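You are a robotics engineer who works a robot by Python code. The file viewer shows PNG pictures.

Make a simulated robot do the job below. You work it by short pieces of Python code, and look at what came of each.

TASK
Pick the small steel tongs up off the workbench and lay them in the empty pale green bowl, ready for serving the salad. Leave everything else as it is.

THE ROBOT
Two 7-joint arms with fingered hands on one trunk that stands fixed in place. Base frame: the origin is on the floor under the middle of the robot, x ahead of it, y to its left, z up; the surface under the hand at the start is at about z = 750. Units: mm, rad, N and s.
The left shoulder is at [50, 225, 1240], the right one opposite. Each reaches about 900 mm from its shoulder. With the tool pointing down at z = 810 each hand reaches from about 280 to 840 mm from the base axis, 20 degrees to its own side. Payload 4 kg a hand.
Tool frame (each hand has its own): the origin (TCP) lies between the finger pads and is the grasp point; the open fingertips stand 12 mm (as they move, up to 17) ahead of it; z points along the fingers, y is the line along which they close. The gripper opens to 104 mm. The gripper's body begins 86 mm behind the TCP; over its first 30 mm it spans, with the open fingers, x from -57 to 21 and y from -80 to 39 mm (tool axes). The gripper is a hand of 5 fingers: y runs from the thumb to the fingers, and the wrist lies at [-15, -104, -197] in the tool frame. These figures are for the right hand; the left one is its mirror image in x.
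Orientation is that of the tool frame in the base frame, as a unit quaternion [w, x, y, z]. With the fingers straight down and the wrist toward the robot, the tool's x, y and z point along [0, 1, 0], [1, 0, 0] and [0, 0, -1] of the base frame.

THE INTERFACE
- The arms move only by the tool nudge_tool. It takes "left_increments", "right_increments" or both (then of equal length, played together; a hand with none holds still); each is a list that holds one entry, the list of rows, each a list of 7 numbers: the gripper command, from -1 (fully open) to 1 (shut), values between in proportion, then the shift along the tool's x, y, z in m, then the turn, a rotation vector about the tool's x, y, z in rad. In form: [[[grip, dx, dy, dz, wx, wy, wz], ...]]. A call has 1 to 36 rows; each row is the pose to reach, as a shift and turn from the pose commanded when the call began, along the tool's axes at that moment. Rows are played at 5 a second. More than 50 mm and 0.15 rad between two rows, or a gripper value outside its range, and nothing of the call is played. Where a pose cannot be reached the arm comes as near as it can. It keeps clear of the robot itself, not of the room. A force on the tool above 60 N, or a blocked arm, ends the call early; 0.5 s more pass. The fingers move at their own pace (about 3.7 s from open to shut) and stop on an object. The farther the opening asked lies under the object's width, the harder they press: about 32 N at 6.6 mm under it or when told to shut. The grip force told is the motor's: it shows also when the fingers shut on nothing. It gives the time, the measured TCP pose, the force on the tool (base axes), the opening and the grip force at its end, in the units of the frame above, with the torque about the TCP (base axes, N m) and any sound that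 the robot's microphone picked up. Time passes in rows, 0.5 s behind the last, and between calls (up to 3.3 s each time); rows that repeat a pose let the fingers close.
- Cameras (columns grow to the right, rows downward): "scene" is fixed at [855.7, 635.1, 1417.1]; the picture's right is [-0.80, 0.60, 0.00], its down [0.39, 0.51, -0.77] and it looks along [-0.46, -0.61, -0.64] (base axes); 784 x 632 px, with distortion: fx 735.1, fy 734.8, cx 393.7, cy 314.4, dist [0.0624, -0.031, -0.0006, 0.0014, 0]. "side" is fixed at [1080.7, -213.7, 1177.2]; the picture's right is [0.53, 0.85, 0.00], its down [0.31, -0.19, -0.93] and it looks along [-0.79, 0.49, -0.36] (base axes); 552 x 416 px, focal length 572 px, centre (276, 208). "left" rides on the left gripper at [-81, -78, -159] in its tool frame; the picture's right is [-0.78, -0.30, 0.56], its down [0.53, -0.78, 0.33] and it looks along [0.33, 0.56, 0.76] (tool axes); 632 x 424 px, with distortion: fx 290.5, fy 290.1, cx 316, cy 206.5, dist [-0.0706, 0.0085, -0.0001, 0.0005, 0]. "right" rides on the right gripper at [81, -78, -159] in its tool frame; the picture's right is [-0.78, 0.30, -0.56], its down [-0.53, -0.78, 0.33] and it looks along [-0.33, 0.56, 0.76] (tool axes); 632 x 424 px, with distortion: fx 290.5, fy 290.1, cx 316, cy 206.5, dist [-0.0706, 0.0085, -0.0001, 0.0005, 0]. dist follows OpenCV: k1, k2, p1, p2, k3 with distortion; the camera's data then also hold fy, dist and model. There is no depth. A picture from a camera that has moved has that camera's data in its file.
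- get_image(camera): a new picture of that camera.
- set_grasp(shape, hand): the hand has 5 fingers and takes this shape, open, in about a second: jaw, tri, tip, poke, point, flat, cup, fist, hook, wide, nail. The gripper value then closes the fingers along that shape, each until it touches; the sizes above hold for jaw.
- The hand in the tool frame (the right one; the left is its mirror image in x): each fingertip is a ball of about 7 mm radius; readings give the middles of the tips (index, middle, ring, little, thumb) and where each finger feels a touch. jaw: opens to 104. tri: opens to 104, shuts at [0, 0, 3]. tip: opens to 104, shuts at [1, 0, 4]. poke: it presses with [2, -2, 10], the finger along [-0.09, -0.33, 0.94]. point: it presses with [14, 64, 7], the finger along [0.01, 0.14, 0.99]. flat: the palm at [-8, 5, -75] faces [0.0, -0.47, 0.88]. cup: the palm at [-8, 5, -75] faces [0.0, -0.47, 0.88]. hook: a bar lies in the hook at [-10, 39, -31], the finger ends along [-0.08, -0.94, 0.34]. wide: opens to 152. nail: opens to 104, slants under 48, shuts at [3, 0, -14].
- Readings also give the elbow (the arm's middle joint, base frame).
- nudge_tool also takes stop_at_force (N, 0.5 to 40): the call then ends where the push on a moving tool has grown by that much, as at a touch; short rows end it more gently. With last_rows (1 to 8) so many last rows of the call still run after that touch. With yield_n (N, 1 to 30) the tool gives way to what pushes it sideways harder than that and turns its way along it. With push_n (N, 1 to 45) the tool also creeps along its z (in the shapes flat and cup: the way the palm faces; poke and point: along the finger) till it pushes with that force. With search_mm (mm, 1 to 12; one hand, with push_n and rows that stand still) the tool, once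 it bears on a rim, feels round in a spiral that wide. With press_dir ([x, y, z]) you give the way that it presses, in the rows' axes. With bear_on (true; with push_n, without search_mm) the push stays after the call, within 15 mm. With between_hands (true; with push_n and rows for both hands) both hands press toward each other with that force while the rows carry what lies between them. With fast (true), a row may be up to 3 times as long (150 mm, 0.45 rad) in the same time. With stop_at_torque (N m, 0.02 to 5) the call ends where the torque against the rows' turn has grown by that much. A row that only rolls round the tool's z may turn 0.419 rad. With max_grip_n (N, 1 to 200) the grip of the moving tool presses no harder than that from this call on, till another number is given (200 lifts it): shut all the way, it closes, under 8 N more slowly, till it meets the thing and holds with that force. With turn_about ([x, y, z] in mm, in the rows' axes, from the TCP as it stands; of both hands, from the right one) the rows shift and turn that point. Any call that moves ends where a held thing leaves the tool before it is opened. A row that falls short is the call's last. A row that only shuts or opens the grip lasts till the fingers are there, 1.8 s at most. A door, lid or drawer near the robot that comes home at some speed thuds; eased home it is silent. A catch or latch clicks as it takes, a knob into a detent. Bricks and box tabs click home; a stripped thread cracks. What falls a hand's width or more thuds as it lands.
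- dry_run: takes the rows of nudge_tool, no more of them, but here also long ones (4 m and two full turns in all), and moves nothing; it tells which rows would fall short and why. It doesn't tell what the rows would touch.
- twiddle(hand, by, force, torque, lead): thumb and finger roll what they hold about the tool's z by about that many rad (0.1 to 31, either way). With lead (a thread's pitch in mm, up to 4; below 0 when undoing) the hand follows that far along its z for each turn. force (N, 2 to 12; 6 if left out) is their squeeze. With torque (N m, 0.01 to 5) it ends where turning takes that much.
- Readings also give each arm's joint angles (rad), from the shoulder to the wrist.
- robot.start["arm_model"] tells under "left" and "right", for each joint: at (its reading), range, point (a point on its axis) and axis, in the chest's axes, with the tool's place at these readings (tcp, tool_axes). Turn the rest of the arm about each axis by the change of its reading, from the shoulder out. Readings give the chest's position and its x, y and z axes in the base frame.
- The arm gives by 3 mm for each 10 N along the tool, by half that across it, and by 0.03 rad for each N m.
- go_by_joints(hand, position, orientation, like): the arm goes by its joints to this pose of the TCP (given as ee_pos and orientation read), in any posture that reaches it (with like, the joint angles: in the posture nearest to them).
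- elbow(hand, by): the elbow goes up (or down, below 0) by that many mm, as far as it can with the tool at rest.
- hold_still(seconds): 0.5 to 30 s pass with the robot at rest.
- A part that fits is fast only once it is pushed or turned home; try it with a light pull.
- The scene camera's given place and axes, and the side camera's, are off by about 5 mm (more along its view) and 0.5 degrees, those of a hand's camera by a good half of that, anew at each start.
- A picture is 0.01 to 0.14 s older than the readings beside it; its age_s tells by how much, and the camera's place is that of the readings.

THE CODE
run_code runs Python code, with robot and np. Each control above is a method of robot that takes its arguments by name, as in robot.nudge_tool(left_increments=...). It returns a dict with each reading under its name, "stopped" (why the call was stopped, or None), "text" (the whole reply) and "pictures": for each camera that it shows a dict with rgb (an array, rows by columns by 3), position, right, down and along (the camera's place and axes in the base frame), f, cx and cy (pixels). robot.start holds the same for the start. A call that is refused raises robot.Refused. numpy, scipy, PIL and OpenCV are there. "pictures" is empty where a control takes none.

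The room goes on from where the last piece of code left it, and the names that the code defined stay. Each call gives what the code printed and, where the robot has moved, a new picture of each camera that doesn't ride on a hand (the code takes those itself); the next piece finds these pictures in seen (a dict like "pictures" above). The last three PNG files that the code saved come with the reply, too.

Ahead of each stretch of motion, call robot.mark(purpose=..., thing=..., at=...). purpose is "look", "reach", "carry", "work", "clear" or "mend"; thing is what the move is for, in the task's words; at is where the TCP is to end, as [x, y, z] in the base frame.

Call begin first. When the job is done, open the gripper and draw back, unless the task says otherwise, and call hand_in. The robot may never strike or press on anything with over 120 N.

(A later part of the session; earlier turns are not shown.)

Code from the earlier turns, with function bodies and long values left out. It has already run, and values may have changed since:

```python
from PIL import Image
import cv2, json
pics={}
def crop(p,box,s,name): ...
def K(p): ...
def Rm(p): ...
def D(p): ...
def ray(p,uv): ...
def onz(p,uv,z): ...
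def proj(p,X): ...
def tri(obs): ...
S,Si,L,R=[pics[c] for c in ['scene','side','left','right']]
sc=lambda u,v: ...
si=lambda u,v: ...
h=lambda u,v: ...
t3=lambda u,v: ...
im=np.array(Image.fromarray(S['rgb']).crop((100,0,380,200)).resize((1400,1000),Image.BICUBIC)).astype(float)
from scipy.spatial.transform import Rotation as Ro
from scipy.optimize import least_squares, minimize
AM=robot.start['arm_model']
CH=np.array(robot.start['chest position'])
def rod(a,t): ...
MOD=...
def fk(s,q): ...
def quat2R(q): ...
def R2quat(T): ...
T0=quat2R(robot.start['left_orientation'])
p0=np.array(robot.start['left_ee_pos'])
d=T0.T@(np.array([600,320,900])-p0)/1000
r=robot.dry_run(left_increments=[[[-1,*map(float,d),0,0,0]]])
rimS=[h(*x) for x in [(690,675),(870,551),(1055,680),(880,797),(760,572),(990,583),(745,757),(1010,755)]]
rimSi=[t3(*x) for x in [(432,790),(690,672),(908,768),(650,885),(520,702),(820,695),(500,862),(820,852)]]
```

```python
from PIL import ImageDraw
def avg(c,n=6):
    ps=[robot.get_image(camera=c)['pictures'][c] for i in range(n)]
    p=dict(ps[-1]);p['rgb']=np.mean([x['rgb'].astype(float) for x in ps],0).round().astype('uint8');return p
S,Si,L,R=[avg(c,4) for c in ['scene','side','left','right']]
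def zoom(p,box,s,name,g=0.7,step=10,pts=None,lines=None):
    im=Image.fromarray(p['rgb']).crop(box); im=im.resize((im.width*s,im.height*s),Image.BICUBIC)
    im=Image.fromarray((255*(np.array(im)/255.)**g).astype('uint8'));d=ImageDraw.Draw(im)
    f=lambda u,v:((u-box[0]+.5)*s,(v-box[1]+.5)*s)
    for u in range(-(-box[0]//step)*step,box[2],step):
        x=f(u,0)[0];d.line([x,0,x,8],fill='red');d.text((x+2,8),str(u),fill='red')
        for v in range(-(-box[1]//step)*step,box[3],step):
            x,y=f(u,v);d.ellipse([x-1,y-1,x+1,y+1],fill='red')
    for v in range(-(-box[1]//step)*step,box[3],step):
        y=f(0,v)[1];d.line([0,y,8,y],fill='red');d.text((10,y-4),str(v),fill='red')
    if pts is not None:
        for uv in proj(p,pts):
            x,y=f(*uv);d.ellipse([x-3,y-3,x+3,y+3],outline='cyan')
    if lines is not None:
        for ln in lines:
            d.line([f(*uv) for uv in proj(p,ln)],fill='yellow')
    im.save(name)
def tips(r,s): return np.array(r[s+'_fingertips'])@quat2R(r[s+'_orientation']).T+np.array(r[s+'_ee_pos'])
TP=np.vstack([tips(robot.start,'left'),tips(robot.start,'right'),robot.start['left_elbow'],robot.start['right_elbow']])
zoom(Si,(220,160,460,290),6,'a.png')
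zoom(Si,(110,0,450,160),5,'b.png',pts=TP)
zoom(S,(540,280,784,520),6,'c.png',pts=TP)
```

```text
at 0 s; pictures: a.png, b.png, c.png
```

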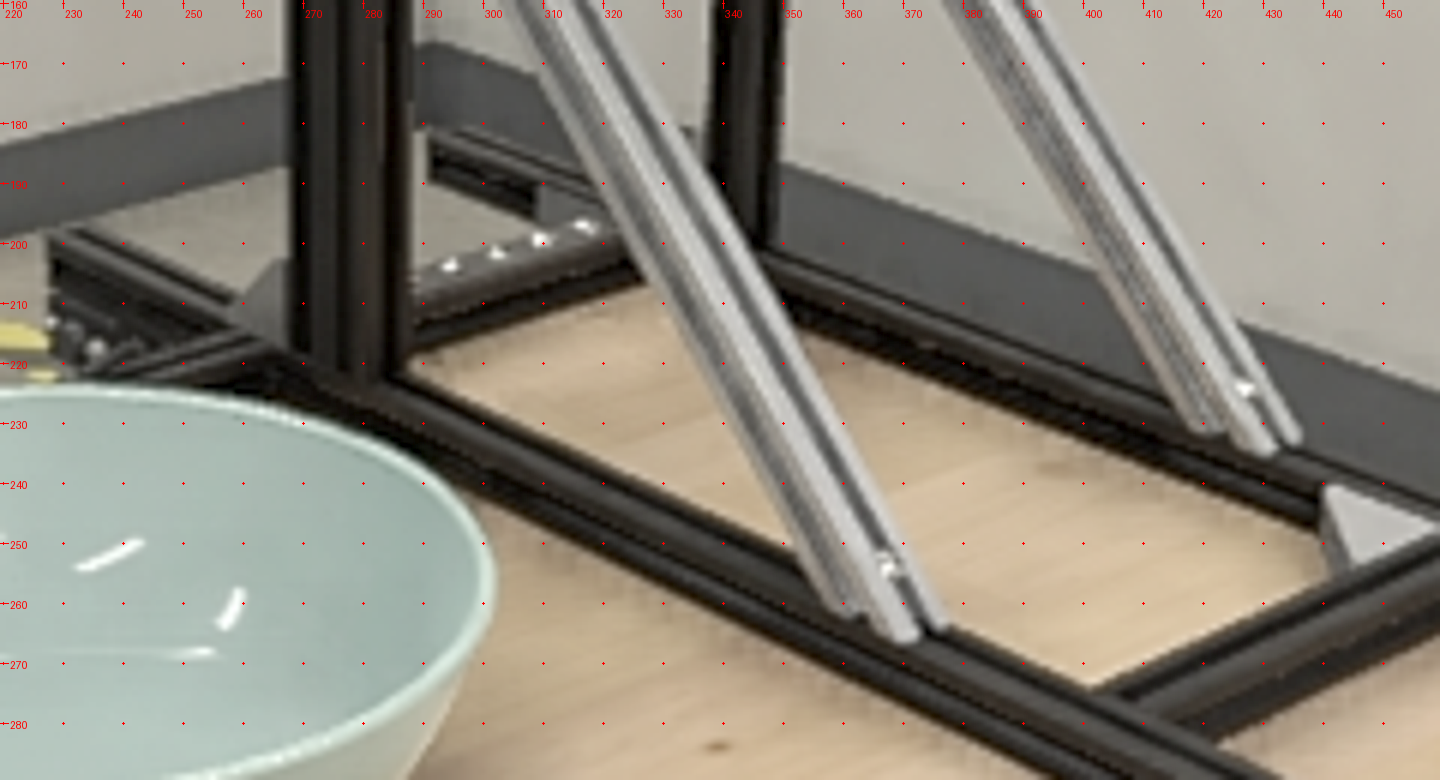

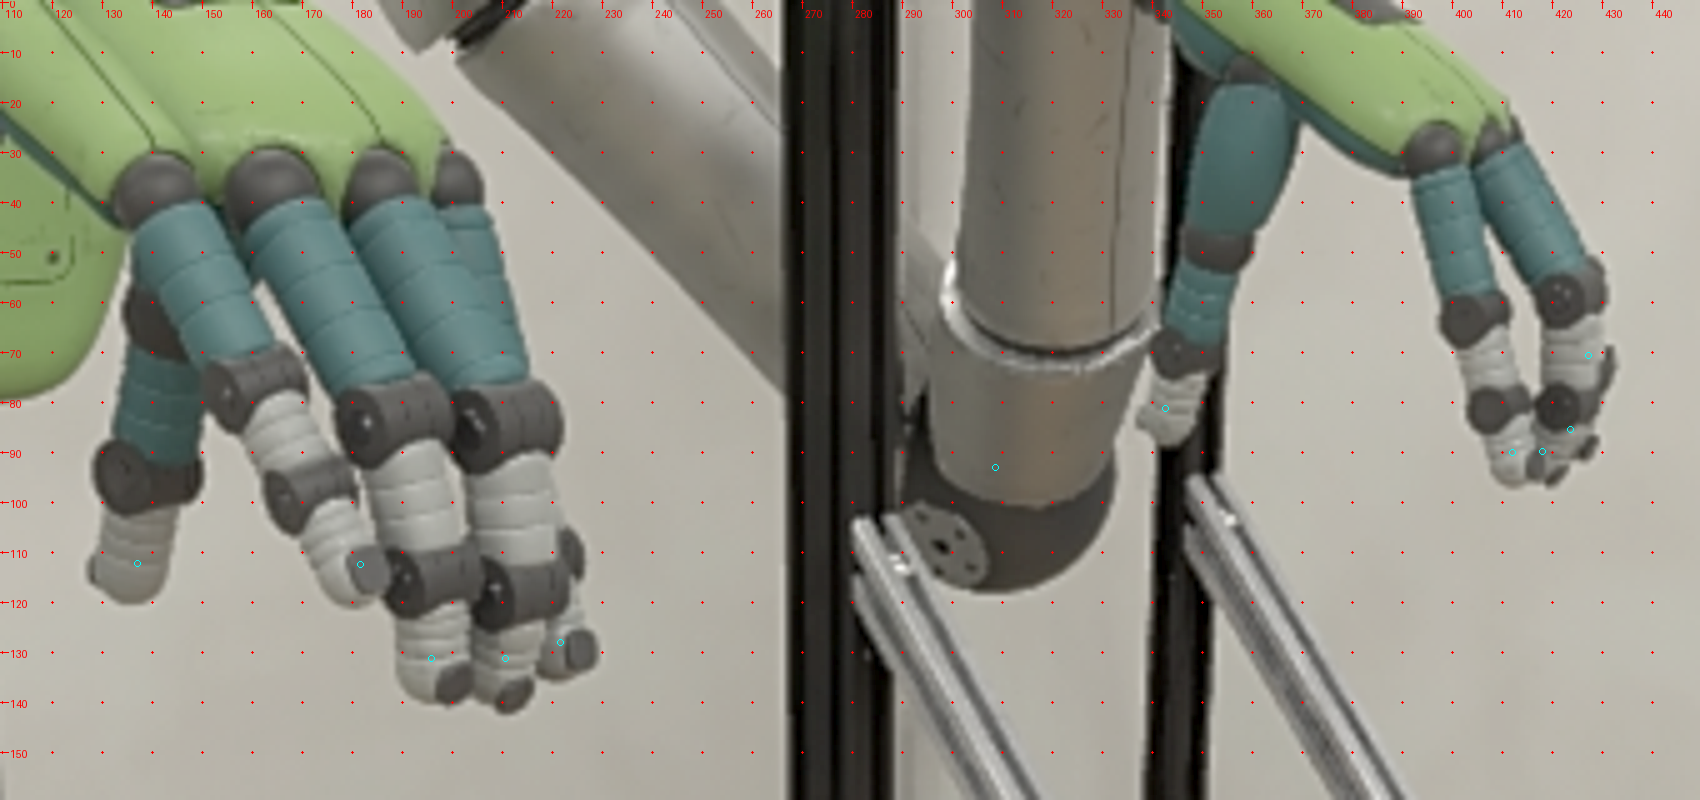

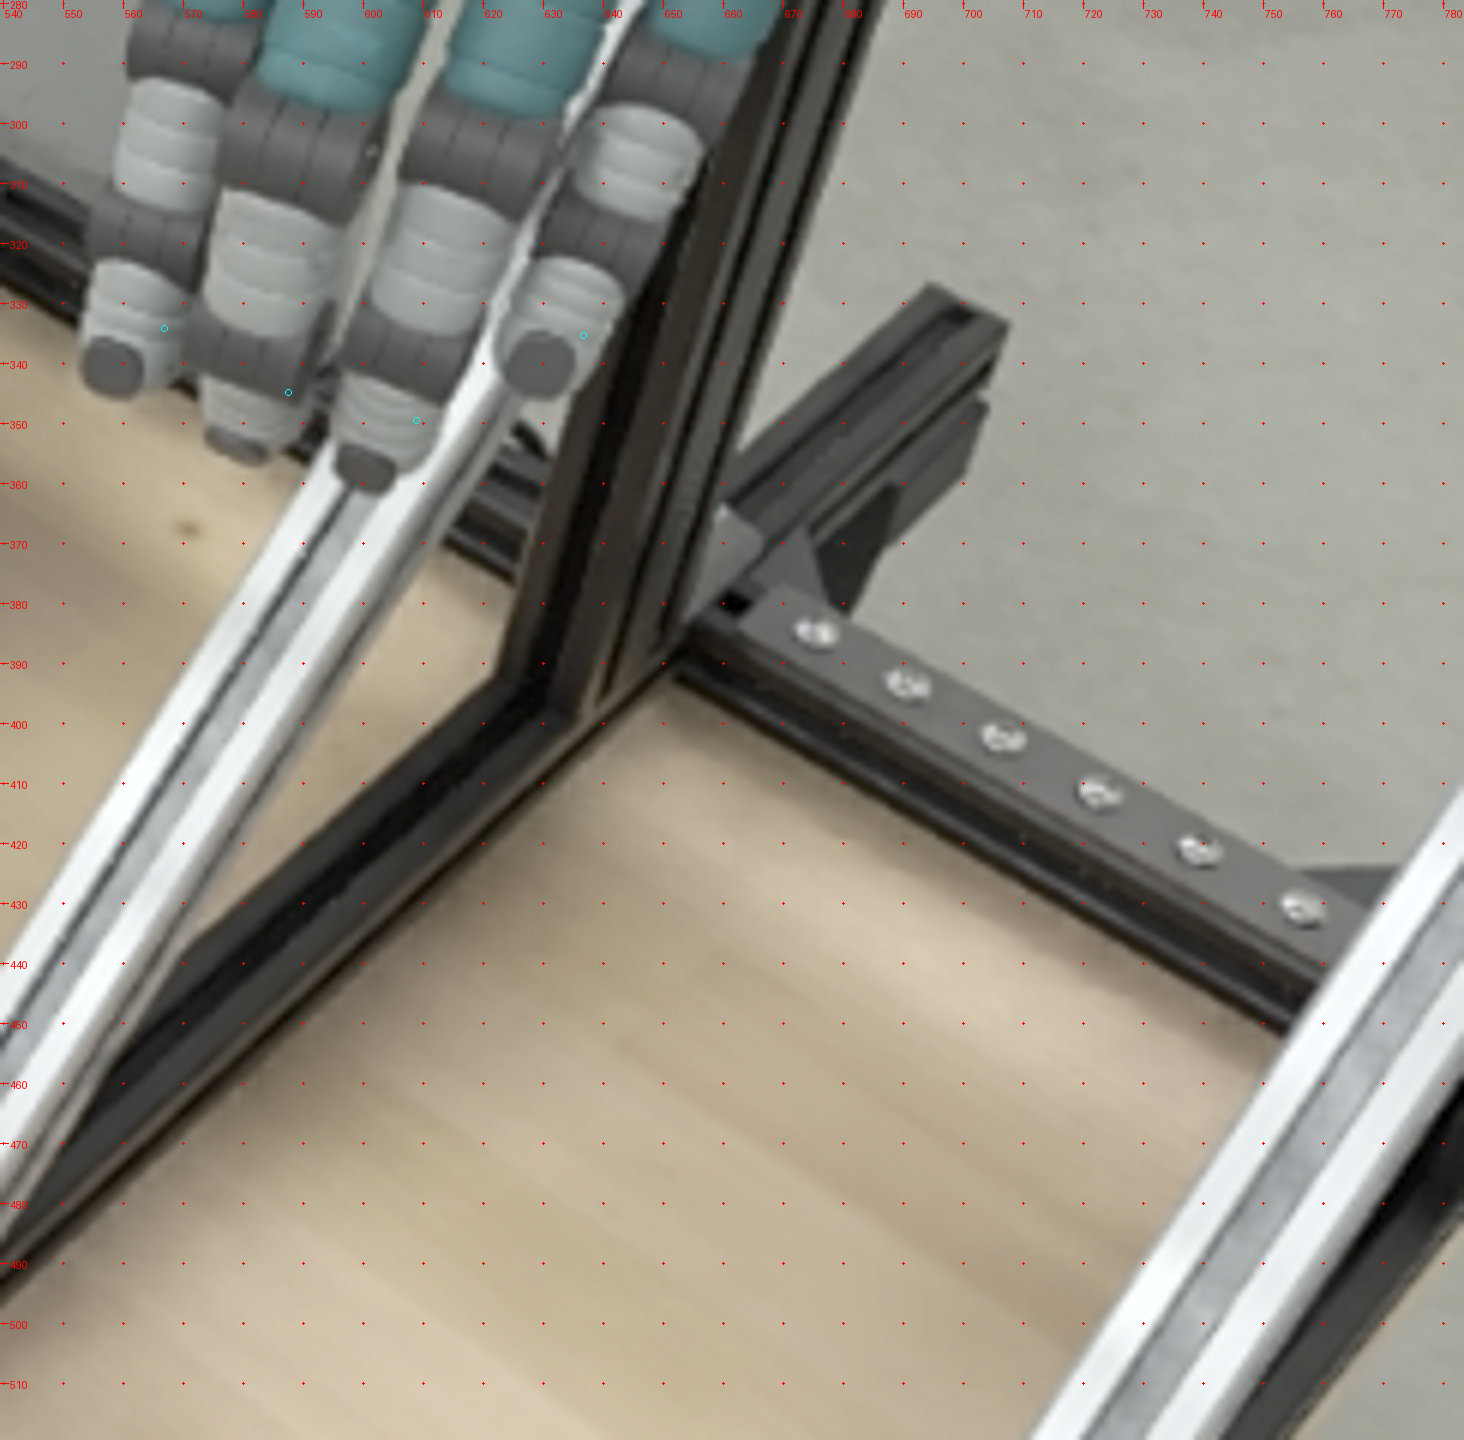

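```python
l8=lambda u,v:(400+u/8-.5,85+v/8-.5); r8=lambda u,v:(50+u/8-.5,80+v/8-.5)
cams0={'S':S,'Si':Si,'L':L,'R':R}
feat={
'bend':dict(S=sc(109,346),Si=si(520,648),L=l8(545,133),R=r8(1135,277)),
'kneeA':dict(S=sc(728,197),L=l8(402,858),R=r8(268,333)),
'kneeB':dict(S=sc(757,335),Si=si(364,240),L=l8(198,823),R=r8(248,147)),
'neckA':dict(S=sc(661,230),Si=si(248,283),L=l8(395,755),R=r8(385,300)),
'neckB':dict(S=sc(674,318),Si=si(360,290),L=l8(267,742),R=r8(358,187)),
'tipA':dict(S=sc(818,232),L=l8(329,977),R=r8(135,315)),
'br1':dict(S=h(1045,974),Si=(367.6,254),L=h(873,547)),
'br2':dict(S=h(1361,1175),Si=(427,224)),
'knot':dict(S=h(953,943),Si=(339,283.8),L=h(971,533),R=h(18,354)),
'handle':dict(S=h(303,985),Si=t3(1609,762)),
}
known=[('Si',TP[4],(343.3,83)),('Si',TP[0],(412.5,91.5)),('Si',TP[9],(136,113.3)),('Si',TP[8],(180.5,114)),('Si',TP[7],(195.5,133)),('Si',TP[6],(210,133.5)),('Si',TP[5],(221,129.5)),('Si',TP[10],(308.5,95)),
('S',TP[0],(562,337)),('S',TP[2],(603.3,351.5)),('S',TP[3],(631.5,337.5)),('S',TP[1],(582.5,347)),('S',TP[9],(100+1003/5-.5,668/5-.5)),('S',TP[5],(100+660/5-.5,905/5-.5))]
def adj(p,x):
    q=dict(p);r=Ro.from_rotvec(x[3:]/1000).as_matrix();q['position']=p['position']+x[:3]
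    for k in ['right','down','along']:q[k]=r@p[k]
    return q
names=list(feat);cn=list(cams0)
X0=np.array([tri([(cams0[c],uv) for c,uv in feat[n].items()])[0] for n in names])
def res(x):
    cs={c:adj(cams0[c],x[6*i:6*i+6]) for i,c in enumerate(cn)};X=x[24:].reshape(-1,3);o=[]
    for n,Xi in zip(names,X):
        for c,uv in feat[n].items(): o+=list((proj(cs[c],Xi)[0]-uv)/(0.5 if n!='handle' else 3))
    for c,Xi,uv in known:o+=list((proj(cs[c],Xi)[0]-uv)/1.3)
    for i,c in enumerate(cn):
        k=1 if i<2 else .6;o+=list(x[6*i:6*i+3]/(4*k))+list(x[6*i+3:6*i+6]/(7*k))
    return np.array(o)
f=least_squares(res,np.r_[np.zeros(24),X0.ravel()]);print(np.sqrt(np.mean(f.fun**2)),np.abs(f.fun).max());print(f.x[:24].reshape(4,6))
CX={c:f.x[6*i:6*i+6] for i,c in enumerate(cn)};C={c:adj(cams0[c],CX[c]) for c in cn};PT=dict(zip(names,f.x[24:].reshape(-1,3)))
for n in PT:print(n,PT[n])
print('tipB',onz(C['R'],r8(108,215),PT['tipA'][2]))
print('p1 fi',tri([(C['S'],(622,393)),(C['Si'],(280,223.5))]),'fo',tri([(C['S'],(635.5,400.5)),(C['Si'],(288,221.5))]))
print('rail end in',tri([(C['S'],(694.5,326.5)),(C['Si'],(227.3,199))]),'out',tri([(C['S'],(707.5,333.5)),(C['Si'],(234.5,197))]))
print('br1 foot in',tri([(C['S'],h(1012,997)),(C['Si'],(370,267))]),'out',tri([(C['S'],h(1040,1015)),(C['Si'],(378,263.5))]))
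print('br2 foot in',tri([(C['S'],h(1321,1201)),(C['Si'],(430,235.5))]),'out',tri([(C['S'],h(1356,1225)),(C['Si'],(437,232.7))]))
print('rail far in',onz(C['S'],h(719,1263),770),onz(C['S'],h(885,1115),770),'p2 fo',onz(C['Si'],(349,201.5),770))
```

```text
0.6360220774507512 2.9794613603869493
[[-0.3  1.9  5.3  4.5  0.4  0.1]
 [-3.7  2.5 -2.2  1.1  5.   0. ]
 [-1.8  0.5 -1.3 -0.1  3.   3.1]
 [ 2.5 -0.7  0.4 -0.1 -3.1 -1.9]]
bend [725.  246.8 772.3]
kneeA [578.4 303.2 768.8]
kneeB [596.7 338.1 769.2]
neckA [598.2 300.8 770.1]
neckB [609.6 322.8 768.6]
tipA [563.3 320.5 760.1]
br1 [460.1 339.8 783.2]
br2 [423.7 507.3 784.5]
knot [466.9 279.8 751.5]
handle [794.7 246.  945. ]
tipB [572.3 339.6 760.1]
p1 fi (array([255.5, 306.4, 769.6]), array([1.2, 1.2])) fo (array([253.4, 324.6, 769.6]), array([0.4, 0.4]))
rail end in (array([ 84.2, 284.7, 769.9]), array([0.4, 0.4])) out (array([ 81.8, 302.9, 769.7]), array([0., 0.]))
br1 foot in (array([475.3, 333.3, 768.7]), array([0.3, 0.3])) out (array([472.7, 351. , 769.6]), array([0.5, 0.5]))
br2 foot in (array([439. , 501.1, 769.4]), array([0.4, 0.4])) out (array([437.7, 518.5, 770.9]), array([0.5, 0.5]))
rail far in [682.1 358.3 770. ] [574.5 346.9 770. ] p2 fo [229.6 487.2 770. ]
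at 0 s; pictures: none, as the robot has not moved
```

```python
def ortho(p,z,x0,x1,y0,y1,s=3):
    ys=np.arange(y1,y0,-1/s);xs=np.arange(x1,x0,-1/s)
    Y,X=np.meshgrid(ys,xs);uv=proj(p,np.c_[X.ravel(),Y.ravel(),np.full(X.size,z)]).reshape(*X.shape,2).astype('float32')
    im=Image.fromarray(cv2.remap(p['rgb'],uv[...,0],uv[...,1],cv2.INTER_CUBIC));d=ImageDraw.Draw(im)
    for x in range(x0,x1,50):
        for y in range(y0,y1,50):
            a,b=(y1-y)*s,(x1-x)*s;d.ellipse([a-2,b-2,a+2,b+2],fill='blue');d.text((a+3,b-12),f'{x},{y}',fill='blue')
    return im
ortho(C['R'],757,400,850,0,400,2).save('a.png')
ortho(C['L'],757,400,850,0,400,2).save('b.png')
ortho(C['S'],835,400,850,0,400,2).save('c.png')
neck=(PT['neckA']+PT['neckB'])/2;ax=PT['bend']-neck;ax[2]=0;print(np.linalg.norm(ax));ax/=np.linalg.norm(ax)
lat=np.array([-ax[1],ax[0],0]);print(neck,100*ax,np.degrees(np.arctan2(lat[1],lat[0])))
SH=MOD['right']['P'][1];WR=np.array([-15,-104.4,-197.2])
def orient(yaw,roll,pitch):
    y=np.array([np.cos(np.radians(yaw)),np.sin(np.radians(yaw)),0]);z=np.array([0,0,-1.]);x=np.cross(y,z)
    return np.c_[x,y,z]@rod([0,1,0],-np.radians(roll))@rod([1,0,0],-np.radians(pitch))
def row(g,p,T,p0,T0): return [float(g),*map(float,T0.T@(p-p0)/1000),*map(float,Ro.from_matrix(T0.T@T).as_rotvec())]
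pR=np.array(robot.start['right_ee_pos']);TR=quat2R(robot.start['right_orientation'])
for s in [20,35,45,55,65]:
    T=orient(61.7,20,2.4);tip=neck+ax*s+lat*23;tip[2]=766;p=tip-T@np.array([-11,83,-13])
    print(s,p,'thumb',p+T@np.array([0,-84,-15]),'wrist',p+T@WR,np.linalg.norm(p+T@WR-SH).round(1))
    print(robot.dry_run(right_increments=[[row(-1,p+[0,0,50],T,pR,TR),row(-1,p,T,pR,TR)]])['text'])
```

```text
137.3997991365134
[603.9 311.8 769.3] [ 88.1 -47.3   0. ] 61.745306126458566
20 [589.2 252.3 746.8] thumb [545.7 179.7 757.5] wrist [490.3 177.7 932.9] 669.8
right hand would fall short: row 2 (row 2: the arm would meet the robot's body; short by 36.0 mm and 0.0 rad; no clear posture reaches the last pose from here)
right fingertips at the last pose, as now bent (base frame): [[612.0, 306.0, 745.0], [627.0, 299.0, 750.0], [640.0, 292.0, 759.0], [645.0, 286.0, 782.0], [562.0, 200.0, 743.0]]
35 [602.4 245.2 746.8] thumb [558.9 172.6 757.5] wrist [503.5 170.6 932.9] 674.4
right hand would fall short: row 2 (row 2: the arm would meet the robot's body; short by 39.0 mm and 0.0 rad; no clear posture reaches the last pose from here)
right fingertips at the last pose, as now bent (base frame): [[625.0, 299.0, 745.0], [640.0, 292.0, 750.0], [653.0, 285.0, 759.0], [658.0, 279.0, 782.0], [576.0, 193.0, 743.0]]
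45 [611.3 240.4 746.8] thumb [567.7 167.9 757.5] wrist [512.3 165.9 932.9] 677.6
right hand would fall short: row 2 (row 2: the arm would meet the robot's body; short by 41.0 mm and 0.0 rad; no clear posture reaches the last pose from here)
right fingertips at the last pose, as now bent (base frame): [[634.0, 294.0, 745.0], [649.0, 287.0, 750.0], [661.0, 280.0, 759.0], [667.0, 274.0, 782.0], [584.0, 188.0, 743.0]]
55 [620.1 235.7 746.8] thumb [576.5 163.1 757.5] wrist [521.1 161.2 932.9] 680.9
right hand would fall short: row 2 (row 2: the arm would meet the robot's body; short by 44.0 mm and 0.0 rad; no clear posture reaches the last pose from here)
right fingertips at the last pose, as now bent (base frame): [[643.0, 289.0, 745.0], [658.0, 283.0, 750.0], [670.0, 275.0, 759.0], [676.0, 269.0, 782.0], [593.0, 183.0, 743.0]]
65 [628.9 231.  746.8] thumb [585.3 158.4 757.5] wrist [529.9 156.4 932.9] 684.4
right hand would fall short: row 2 (row 2: the arm would meet the robot's body; short by 48.0 mm and 0.0 rad; no clear posture reaches the last pose from here)
right fingertips at the last pose, as now bent (base frame): [[651.0, 285.0, 745.0], [666.0, 278.0, 750.0], [679.0, 271.0, 759.0], [684.0, 265.0, 782.0], [602.0, 178.0, 743.0]]
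at 0 s; pictures: scene, side, a.png, b.png, c.png
```

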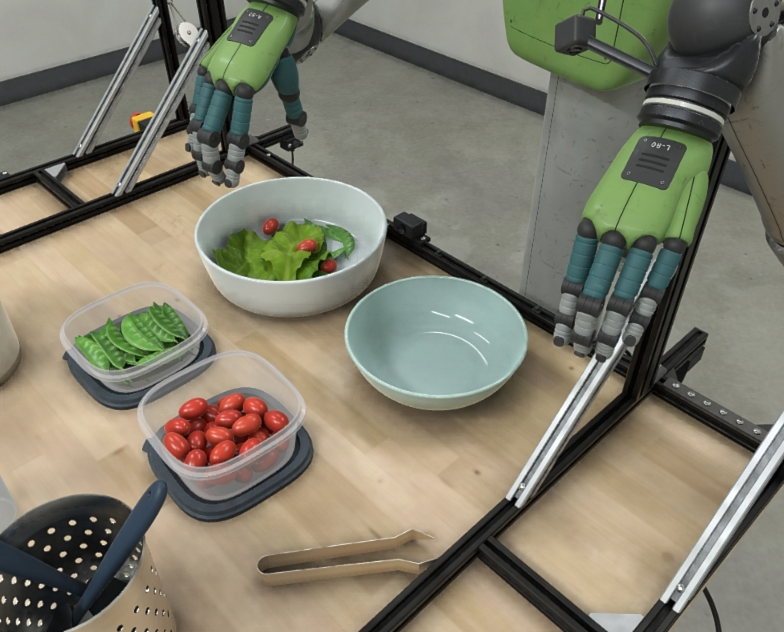

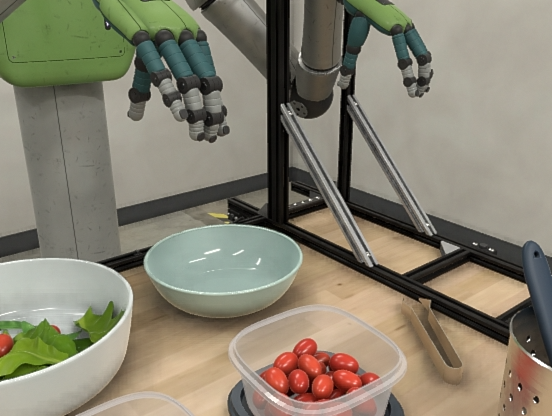

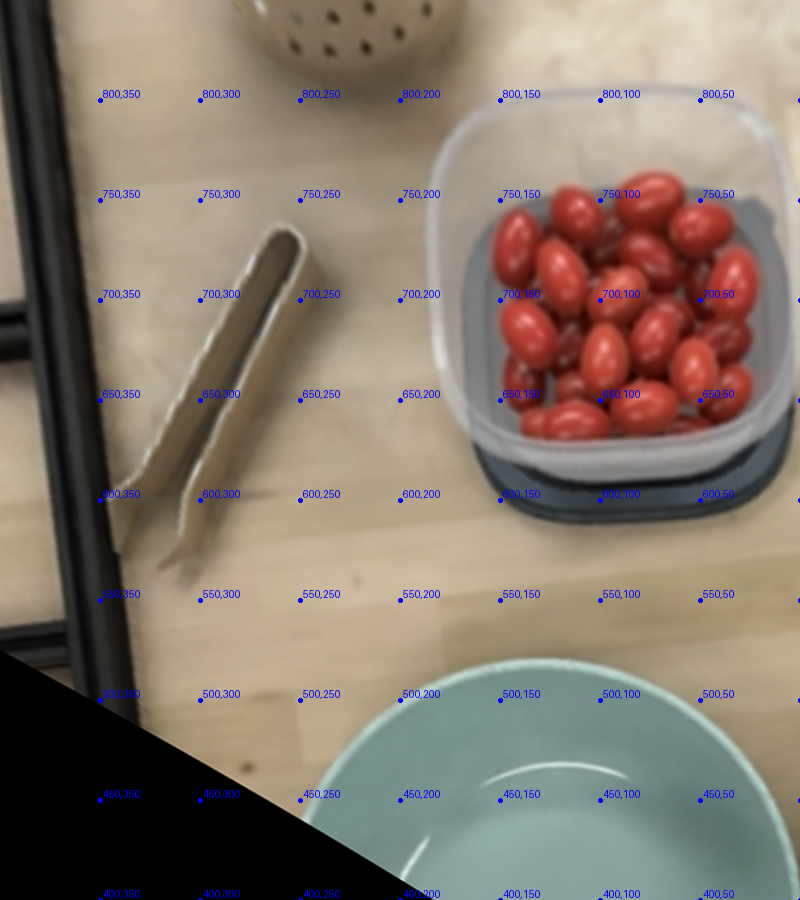

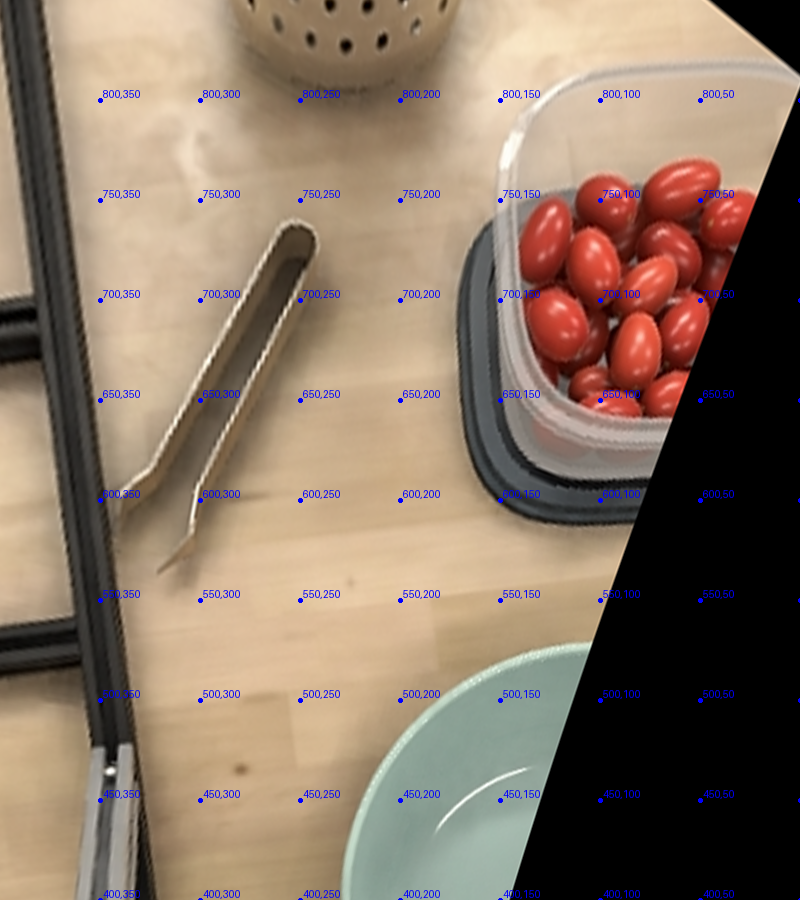

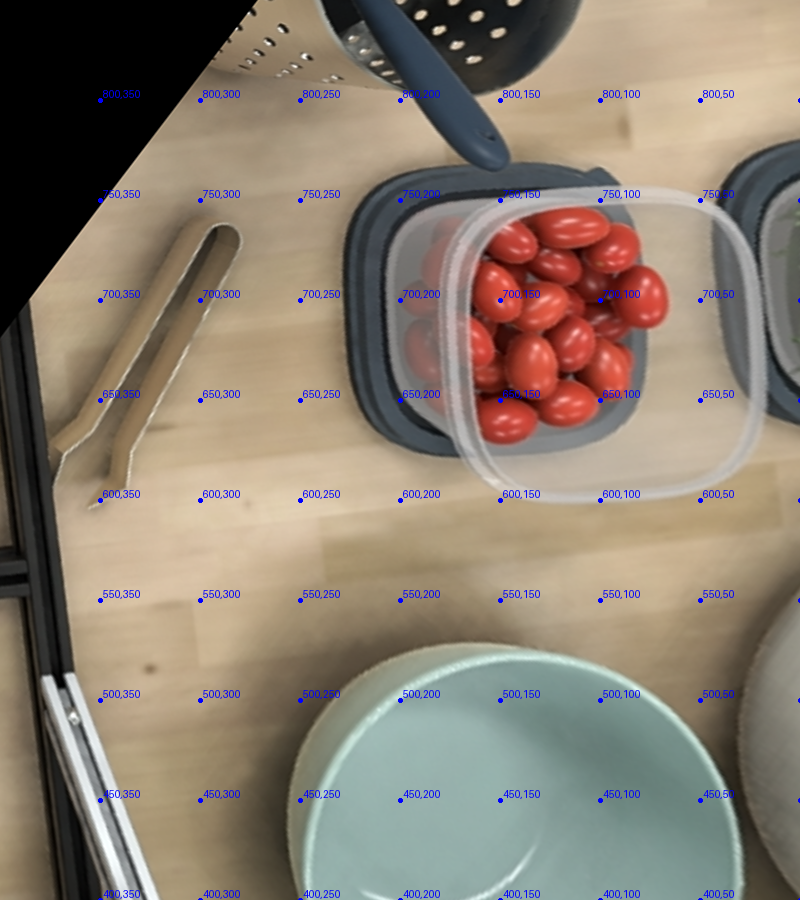

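```python
import re,time
t=time.time()
T=orient(50,0,20)
for az in [32,36,39,42]:
    for wz in [880,910,940]:
        o=[]
        for dist in [600,640,660,672,679]:
            hr=np.sqrt(dist**2-(SH[2]-wz)**2);w=np.array([SH[0]+hr*np.cos(np.radians(az)),SH[1]+hr*np.sin(np.radians(az)),wz]);p=w-T@WR
            tx=robot.dry_run(right_increments=[[row(-1,p+[0,0,80],T,pR,TR),row(-1,p,T,pR,TR)]])['text']
            m=re.search(r'\((row.*?); short by ([\d.]+)',tx);o.append((dist,'ok' if 'every row' in tx else (m.group(1)[-14:],m.group(2)) if m else tx[:80]))
        print(az,wz,o)
print(time.time()-t)
```

```text
32 880 [(600, 'ok'), (640, 'ok'), (660, 'ok'), (672, 'ok'), (679, ("e robot's body", '6.0'))]
32 910 [(600, 'ok'), (640, 'ok'), (660, 'ok'), (672, 'ok'), (679, ("e robot's body", '6.0'))]
32 940 [(600, 'ok'), (640, 'ok'), (660, 'ok'), (672, 'ok'), (679, ("e robot's body", '6.0'))]
36 880 [(600, 'ok'), (640, 'ok'), (660, 'ok'), (672, 'ok'), (679, ("e robot's body", '14.0'))]
36 910 [(600, 'ok'), (640, 'ok'), (660, 'ok'), (672, 'ok'), (679, ("e robot's body", '18.0'))]
36 940 [(600, 'ok'), (640, 'ok'), (660, 'ok'), (672, 'ok'), (679, ("e robot's body", '20.0'))]
39 880 [(600, 'ok'), (640, 'ok'), (660, 'ok'), (672, ("e robot's body", '12.0')), (679, ("e robot's body", '27.0'))]
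39 910 [(600, 'ok'), (640, 'ok'), (660, 'ok'), (672, ("e robot's body", '15.0')), (679, ("e robot's body", '30.0'))]
39 940 [(600, 'ok'), (640, 'ok'), (660, 'ok'), (672, ("e robot's body", '17.0')), (679, ("e robot's body", '36.0'))]
42 880 [(600, 'ok'), (640, 'ok'), (660, 'ok'), (672, ("e robot's body", '30.0')), (679, ("e robot's body", '46.0'))]
42 910 [(600, 'ok'), (640, 'ok'), (660, ("e robot's body", '6.0')), (672, ("e robot's body", '32.0')), (679, ("e robot's body", '50.0'))]
42 940 [(600, 'ok'), (640, 'ok'), (660, ("e robot's body", '10.0')), (672, ("e robot's body", '40.0')), (679, ("e robot's body", '59.0'))]
21.062650442123413
at 0 s; pictures: scene, side
```

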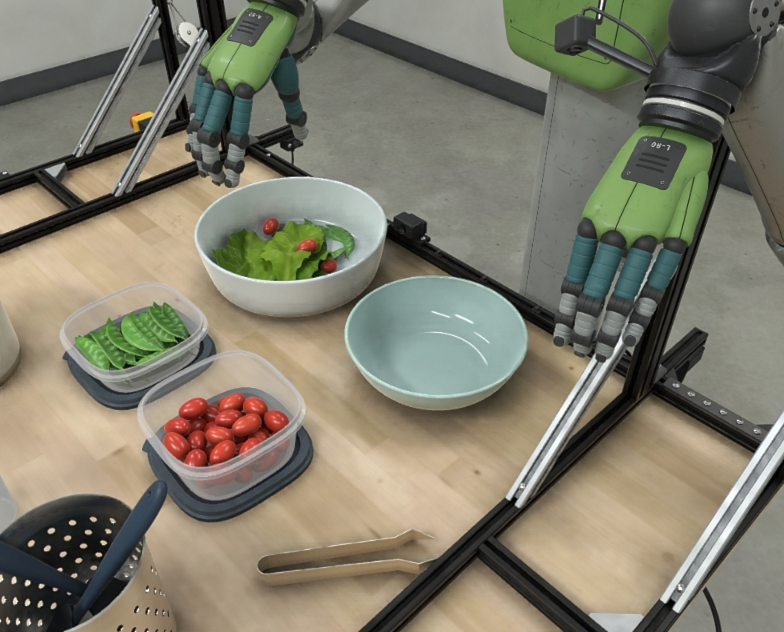

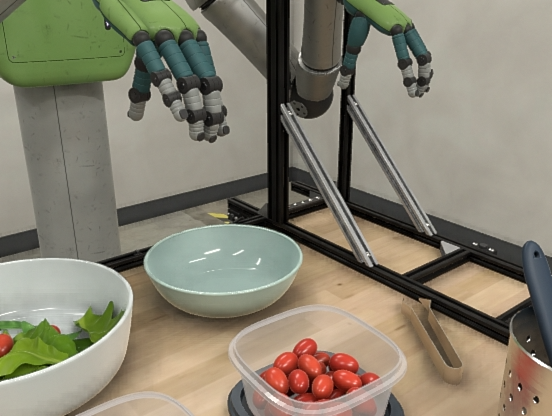

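```python
ya=np.radians(7.08);FU=np.array([np.cos(ya),np.sin(ya),0]);FV=np.array([-np.sin(ya),np.cos(ya),0]);FZ=np.array([0,0,1.]);FO=np.array([255.5,305.6,770.]);FR=np.c_[FU,FV,FZ]
def box(u0,u1,v0,v1,z0,z1): return (FO+FR@np.array([(u0+u1)/2,(v0+v1)/2,(z0+z1)/2]),FR,np.array([(u1-u0)/2,(v1-v0)/2,(z1-z0)/2]))
def brace(u0,v0,Lu=221.5,Lz=221.5):
    a=FU*Lu-FZ*Lz;l=np.linalg.norm(a);a/=l;n=np.cross(a,FV);return (FO+FR@np.array([u0+Lu/2,v0+10,Lz/2])-10*n,np.c_[a,FV,n],np.array([l/2,10,10]))
def onv(p,uv,v):
    o,d=ray(p,uv);X=o+d*(v-(o-FO)@FV)/(d@FV);return FR.T@(X-FO)
print(onv(C['Si'],(280,103),0),onv(C['Si'],(346.5,95),170),onv(C['Si'],(337.5,180),170),onv(C['Si'],(349.6,180),190),onv(C['Si'],(267.5,180),0),onv(C['Si'],(288.3,180),20))
OB=dict(p1=box(-40,0,0,20,0,1000),p2=box(-34,-13,170,190,0,600),b1=brace(0,0),b2=brace(-15,170),rail=box(-170,720,0,20,-20,0))
def edges(b):
    c,Rb,e=b;o=[]
    for i in range(3):
        j,k=[x for x in range(3) if x!=i]
        for a in(-1,1):
            for bb in(-1,1):o.append(np.array([c+Rb[:,j]*e[j]*a+Rb[:,k]*e[k]*bb+Rb[:,i]*e[i]*t for t in np.linspace(-1,1,8)]))
    return o
def caps(P): return dict(up=(P[1],P[3],42),el=(P[3],P[3],46),f1=(P[3],P[4],39),f2=(P[4],P[5],35))
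def outline(p,a,b,r):
    v=(a+b)/2-p['position'];v/=np.linalg.norm(v)
    if np.allclose(a,b):
        e1=np.cross(v,FZ);e1/=np.linalg.norm(e1);e2=np.cross(v,e1);return [np.array([a+r*(e1*np.cos(t)+e2*np.sin(t)) for t in np.linspace(0,6.3,30)])]
    n=np.cross(v,b-a);n/=np.linalg.norm(n);return [np.array([a+n*r,b+n*r]),np.array([a-n*r,b-n*r])]
def sdf(b,X):
    c,Rb,e=b;q=np.abs((X-c)@Rb)-e;return np.linalg.norm(np.maximum(q,0),axis=-1)+np.minimum(q.max(-1),0)
TT=np.linspace(0,1,60)[:,None]
def clear(q):
    P=fk('left',q)[2];return {k+'-'+n:float(sdf(b,a+(c-a)*TT).min()-r) for k,(a,c,r) in caps(P).items() for n,b in OB.items()}
def worst(q,n=4): return [(k,round(v,1)) for k,v in sorted(clear(q).items(),key=lambda x:x[1])[:n]]
qL0=np.array(robot.start['left_joint angles']);print(worst(qL0))
P=fk('left',qL0)[2]
zoom(C['Si'],(190,0,450,280),5,'a.png',lines=[l for n in ['p1','p2','b1','b2'] for l in edges(OB[n])]+[l for c in caps(P).values() for l in outline(C['Si'],*c)])
zoom(C['S'],(600,0,784,300),4,'b.png',lines=[l for c in caps(P).values() for l in outline(C['S'],*c)]+outline(C['S'],P[5],P[5],42))
WL=np.array([15,-104.4,-197.3])
def ik(s,p,T,q0,extra=None):
    rng=MOD[s]['rng']
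    def r(q):
        a,b,P,_,_=fk(s,q);o=np.r_[a-p,300*Ro.from_matrix(b@T.T).as_rotvec(),0.05*(q-q0)]
        return o if extra is None else np.r_[o,extra(q,P)]
    f=least_squares(r,np.clip(q0,rng[:,0]+1e-4,rng[:,1]-1e-4),bounds=(rng[:,0],rng[:,1]));return f.x,np.abs(f.fun[:6]).max()
soft=lambda q,P:0.5*np.exp(-np.array(list(clear(q).values()))/6)
for s in [30,45,55]:
    for roll in [15,22,30]:
        for pitch in [0,-8]:
            T=orient(61.7,roll,pitch);p=neck+ax*s;p[2]=763
            q,e=ik('left',p,T,np.array([.7,.55,-.6,1.1,0,-1,0]),soft);print(s,roll,pitch,round(e,1),p+T@WL,[round(float(x),2) for x in q],worst(q))
```

```text
[ -0.5  -0.  222.5] [-10. 170. 216.] [-25.  170.   43.2] [-10.6 190.   42.7] [-36.7   0.   75.6] [-1.1 20.  80.5]
[('f1-p2', 8.2), ('el-p2', 13.7), ('up-p2', 17.7), ('el-b2', 18.1)]
30 15 0 0.0 [523.1 236.7 949.7] [0.68, 0.59, -0.99, 1.36, 0.19, -1.31, 1.92] [('up-p1', -0.8), ('el-p2', 23.8), ('f1-b1', 24.1), ('el-b2', 27.5)]
30 15 -8 0.0 [533.8 263.4 961.9] [0.73, 0.64, -1.01, 1.34, 0.39, -1.23, 1.85] [('up-p1', 4.1), ('el-p2', 13.1), ('up-p2', 17.1), ('f1-p2', 20.1)]
30 22 0 0.0 [503.5 247.3 940.3] [0.59, 0.61, -0.91, 1.41, 0.1, -1.22, 1.98] [('f1-b1', 11.9), ('el-p2', 12.2), ('el-b2', 12.8), ('up-p1', 13.5)]
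30 22 -8 0.0 [512.9 274.6 952. ] [0.53, 0.59, -0.74, 1.4, 0.23, -1.16, 1.78] [('f1-b1', 13.3), ('el-p2', 14.5), ('el-b2', 15.0), ('f2-b1', 16.3)]
30 30 0 0.0 [482.6 258.6 926.4] [0.5, 0.63, -0.85, 1.46, 0.01, -1.1, 2.08] [('f2-b1', 1.7), ('el-p2', 3.0), ('el-b2', 5.3), ('up-p2', 7.0)]
30 30 -8 0.0 [490.5 286.7 937.3] [0.44, 0.61, -0.67, 1.44, 0.16, -1.02, 1.85] [('f2-b1', 6.0), ('el-p2', 8.8), ('el-b2', 10.6), ('up-p2', 12.8)]
45 15 0 0.8 [536.4 229.6 949.7] [0.75, 0.58, -1.08, 1.31, 0.23, -1.29, 1.95] [('up-p1', -10.3), ('el-p1', 32.8), ('f1-b1', 34.8), ('el-p2', 34.9)]
45 15 -8 0.2 [547.  256.3 961.9] [0.77, 0.61, -1.05, 1.28, 0.41, -1.22, 1.85] [('up-p1', -6.0), ('el-p2', 27.6), ('up-p2', 31.6), ('f1-p2', 34.6)]
45 22 0 0.0 [516.8 240.2 940.3] [0.67, 0.6, -1.0, 1.36, 0.14, -1.2, 2.02] [('up-p1', 2.9), ('el-p2', 19.3), ('f1-b1', 21.5), ('el-b2', 22.7)]
45 22 -8 0.0 [526.1 267.5 952. ] [0.62, 0.6, -0.86, 1.34, 0.28, -1.14, 1.84] [('up-p1', 7.8), ('el-p2', 15.9), ('el-b2', 17.4), ('up-p2', 19.9)]
45 30 0 0.0 [495.8 251.5 926.4] [0.57, 0.62, -0.92, 1.41, 0.03, -1.09, 2.11] [('el-p2', 8.8), ('f2-b1', 9.5), ('f1-b1', 9.6), ('el-b2', 9.7)]
45 30 -8 0.0 [503.7 279.6 937.3] [0.5, 0.6, -0.73, 1.39, 0.18, -1.01, 1.88] [('f2-b1', 10.6), ('el-p2', 11.2), ('f1-b1', 11.5), ('el-b2', 12.3)]
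55 15 0 3.1 [545.2 224.9 949.7] [0.77, 0.57, -1.09, 1.28, 0.24, -1.28, 1.95] [('up-p1', -14.4), ('el-p1', 29.5), ('f1-p1', 34.2), ('f1-b1', 35.6)]
55 15 -8 1.2 [555.8 251.5 961.9] [0.79, 0.59, -1.07, 1.25, 0.42, -1.21, 1.85] [('up-p1', -11.6), ('el-p2', 36.2), ('el-p1', 37.3), ('up-p2', 40.2)]
55 22 0 0.1 [525.6 235.5 940.3] [0.7, 0.59, -1.03, 1.32, 0.15, -1.2, 2.03] [('up-p1', -4.1), ('f1-b1', 23.6), ('el-p2', 28.0), ('f2-b1', 29.4)]
55 22 -8 0.0 [534.9 262.8 952. ] [0.74, 0.63, -1.05, 1.31, 0.36, -1.1, 1.94] [('up-p1', 1.7), ('el-p2', 16.4), ('up-p2', 20.4), ('f1-p2', 23.4)]
55 30 0 0.0 [504.6 246.8 926.4] [0.62, 0.62, -0.98, 1.37, 0.05, -1.09, 2.14] [('up-p1', 10.4), ('el-p2', 12.8), ('f1-b1', 13.5), ('el-b2', 14.4)]
55 30 -8 0.0 [512.5 274.8 937.3] [0.55, 0.6, -0.79, 1.36, 0.19, -1.01, 1.91] [('f1-b1', 13.2), ('el-p2', 14.1), ('el-b2', 14.6), ('f2-b1', 15.4)]
at 0 s; pictures: a.png, b.png
```

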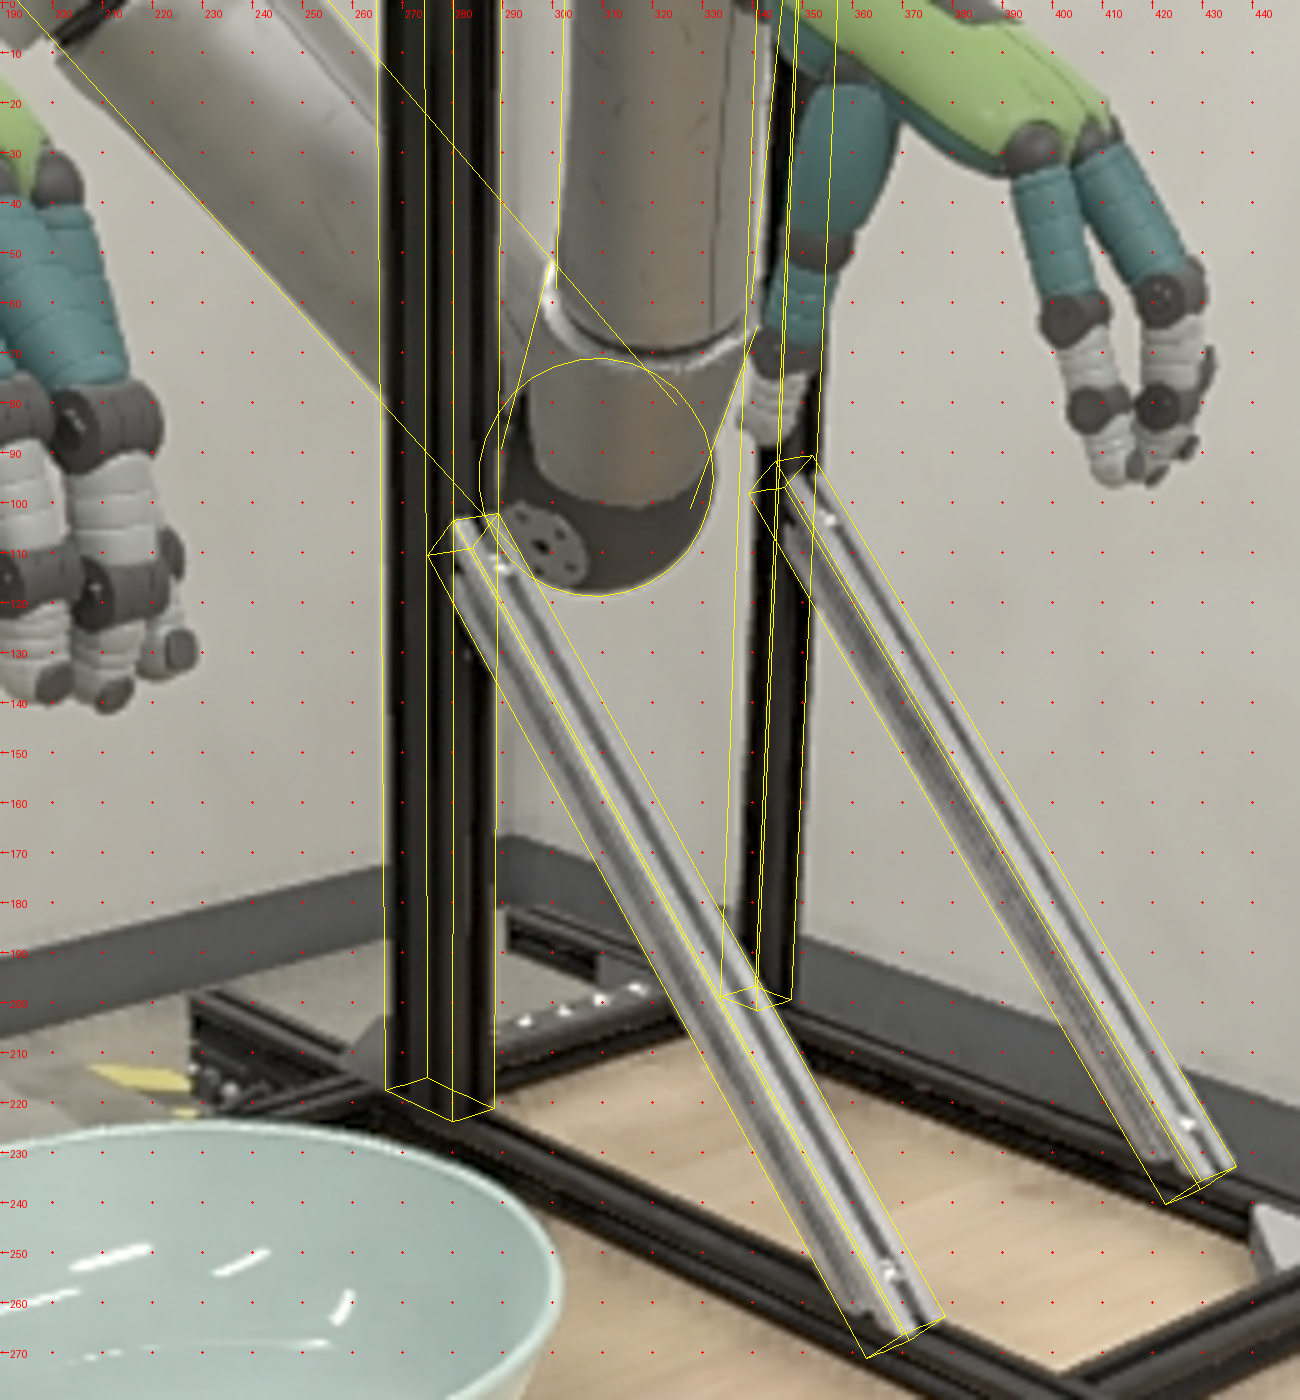

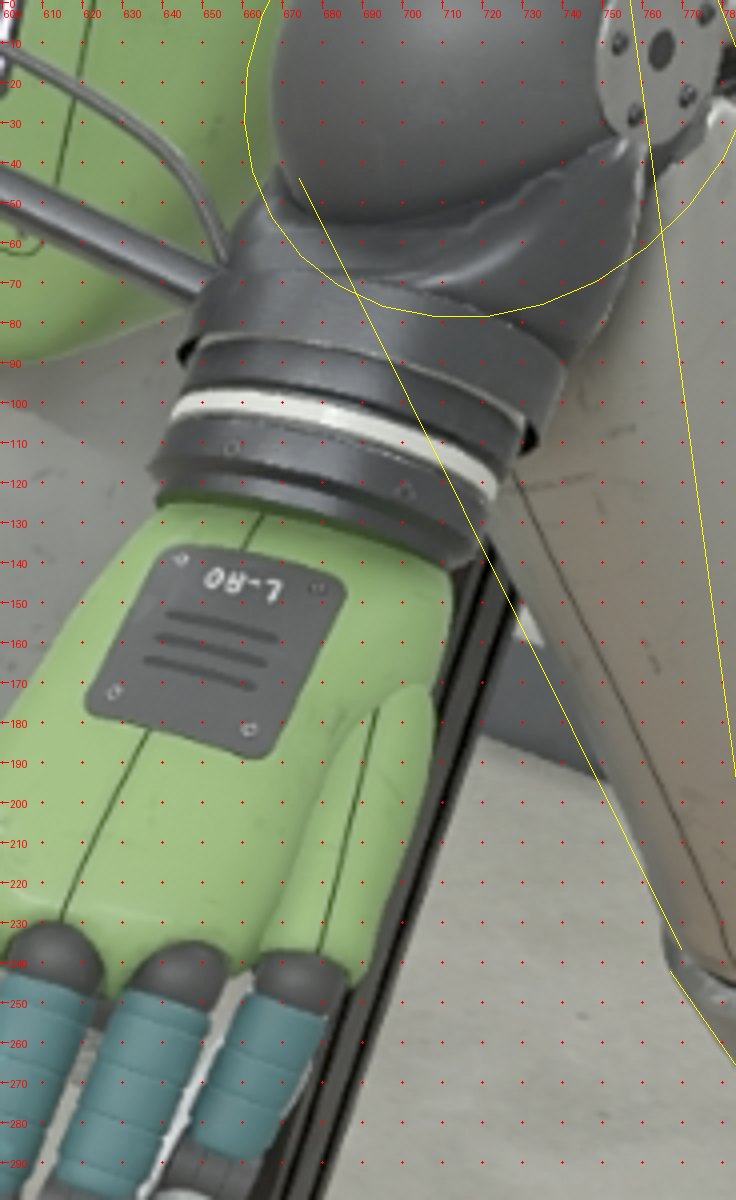

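```python
def dry(poses,p0=None,T0=None):
    p0=pR if p0 is None else p0;T0=TR if T0 is None else T0
    tx=robot.dry_run(right_increments=[[row(-1,p,T,p0,T0) for p,T in poses]])['text']
    m=re.search(r'\((row.*?); short by ([\d.]+)',tx);return 'ok' if 'every row' in tx else (m.group(1)[:6]+m.group(1)[-5:],m.group(2)) if m else tx[:80]
for s in [35,55]:
  for yaw,roll,pitch in [(61.7,10,3),(61.7,18,3),(61.7,25,3),(55,12,3),(48,5,3),(48,0,12)]:
    o=[]
    for l in [-8,0,8]:
        T=orient(yaw,roll,pitch);tip=neck+ax*s+lat*l;tip[2]=763;p=tip-T@np.array([6,59,3])
        o.append((l,dry([(p+[0,0,80]-40*lat,T),(p,T)])))
    print(s,yaw,roll,pitch,o)
```

```text
35 61.7 10 3 [(-8, ('row 2: body', '4.0')), (0, ('row 2: body', '15.0')), (8, ('row 2: body', '24.0'))]
35 61.7 18 3 [(-8, 'ok'), (0, ('row 2: body', '11.0')), (8, ('row 2: body', '20.0'))]
35 61.7 25 3 [(-8, 'ok'), (0, ('row 2: body', '11.0')), (8, ('row 2: body', '21.0'))]
35 55 12 3 [(-8, ('row 2: body', '3.0')), (0, ('row 2: body', '14.0')), (8, ('row 2: body', '23.0'))]
35 48 5 3 [(-8, ('row 2: body', '6.0')), (0, ('row 2: body', '13.0')), (8, ('row 2: body', '23.0'))]
35 48 0 12 [(-8, 'ok'), (0, 'ok'), (8, ('row 2: body', '6.0'))]
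55 61.7 10 3 [(-8, ('row 2: body', '11.0')), (0, ('row 2: body', '22.0')), (8, ('row 2: body', '31.0'))]
55 61.7 18 3 [(-8, ('row 2: body', '4.0')), (0, ('row 2: body', '15.0')), (8, ('row 2: body', '25.0'))]
55 61.7 25 3 [(-8, ('row 2: body', '4.0')), (0, ('row 2: body', '14.0')), (8, ('row 2: body', '22.0'))]
55 55 12 3 [(-8, ('row 2: body', '7.0')), (0, ('row 2: body', '18.0')), (8, ('row 2: body', '27.0'))]
55 48 5 3 [(-8, ('row 2: body', '8.0')), (0, ('row 2: body', '18.0')), (8, ('row 2: body', '27.0'))]
55 48 0 12 [(-8, 'ok'), (0, 'ok'), (8, ('row 2: body', '10.0'))]
at 0 s; pictures: scene, side
```

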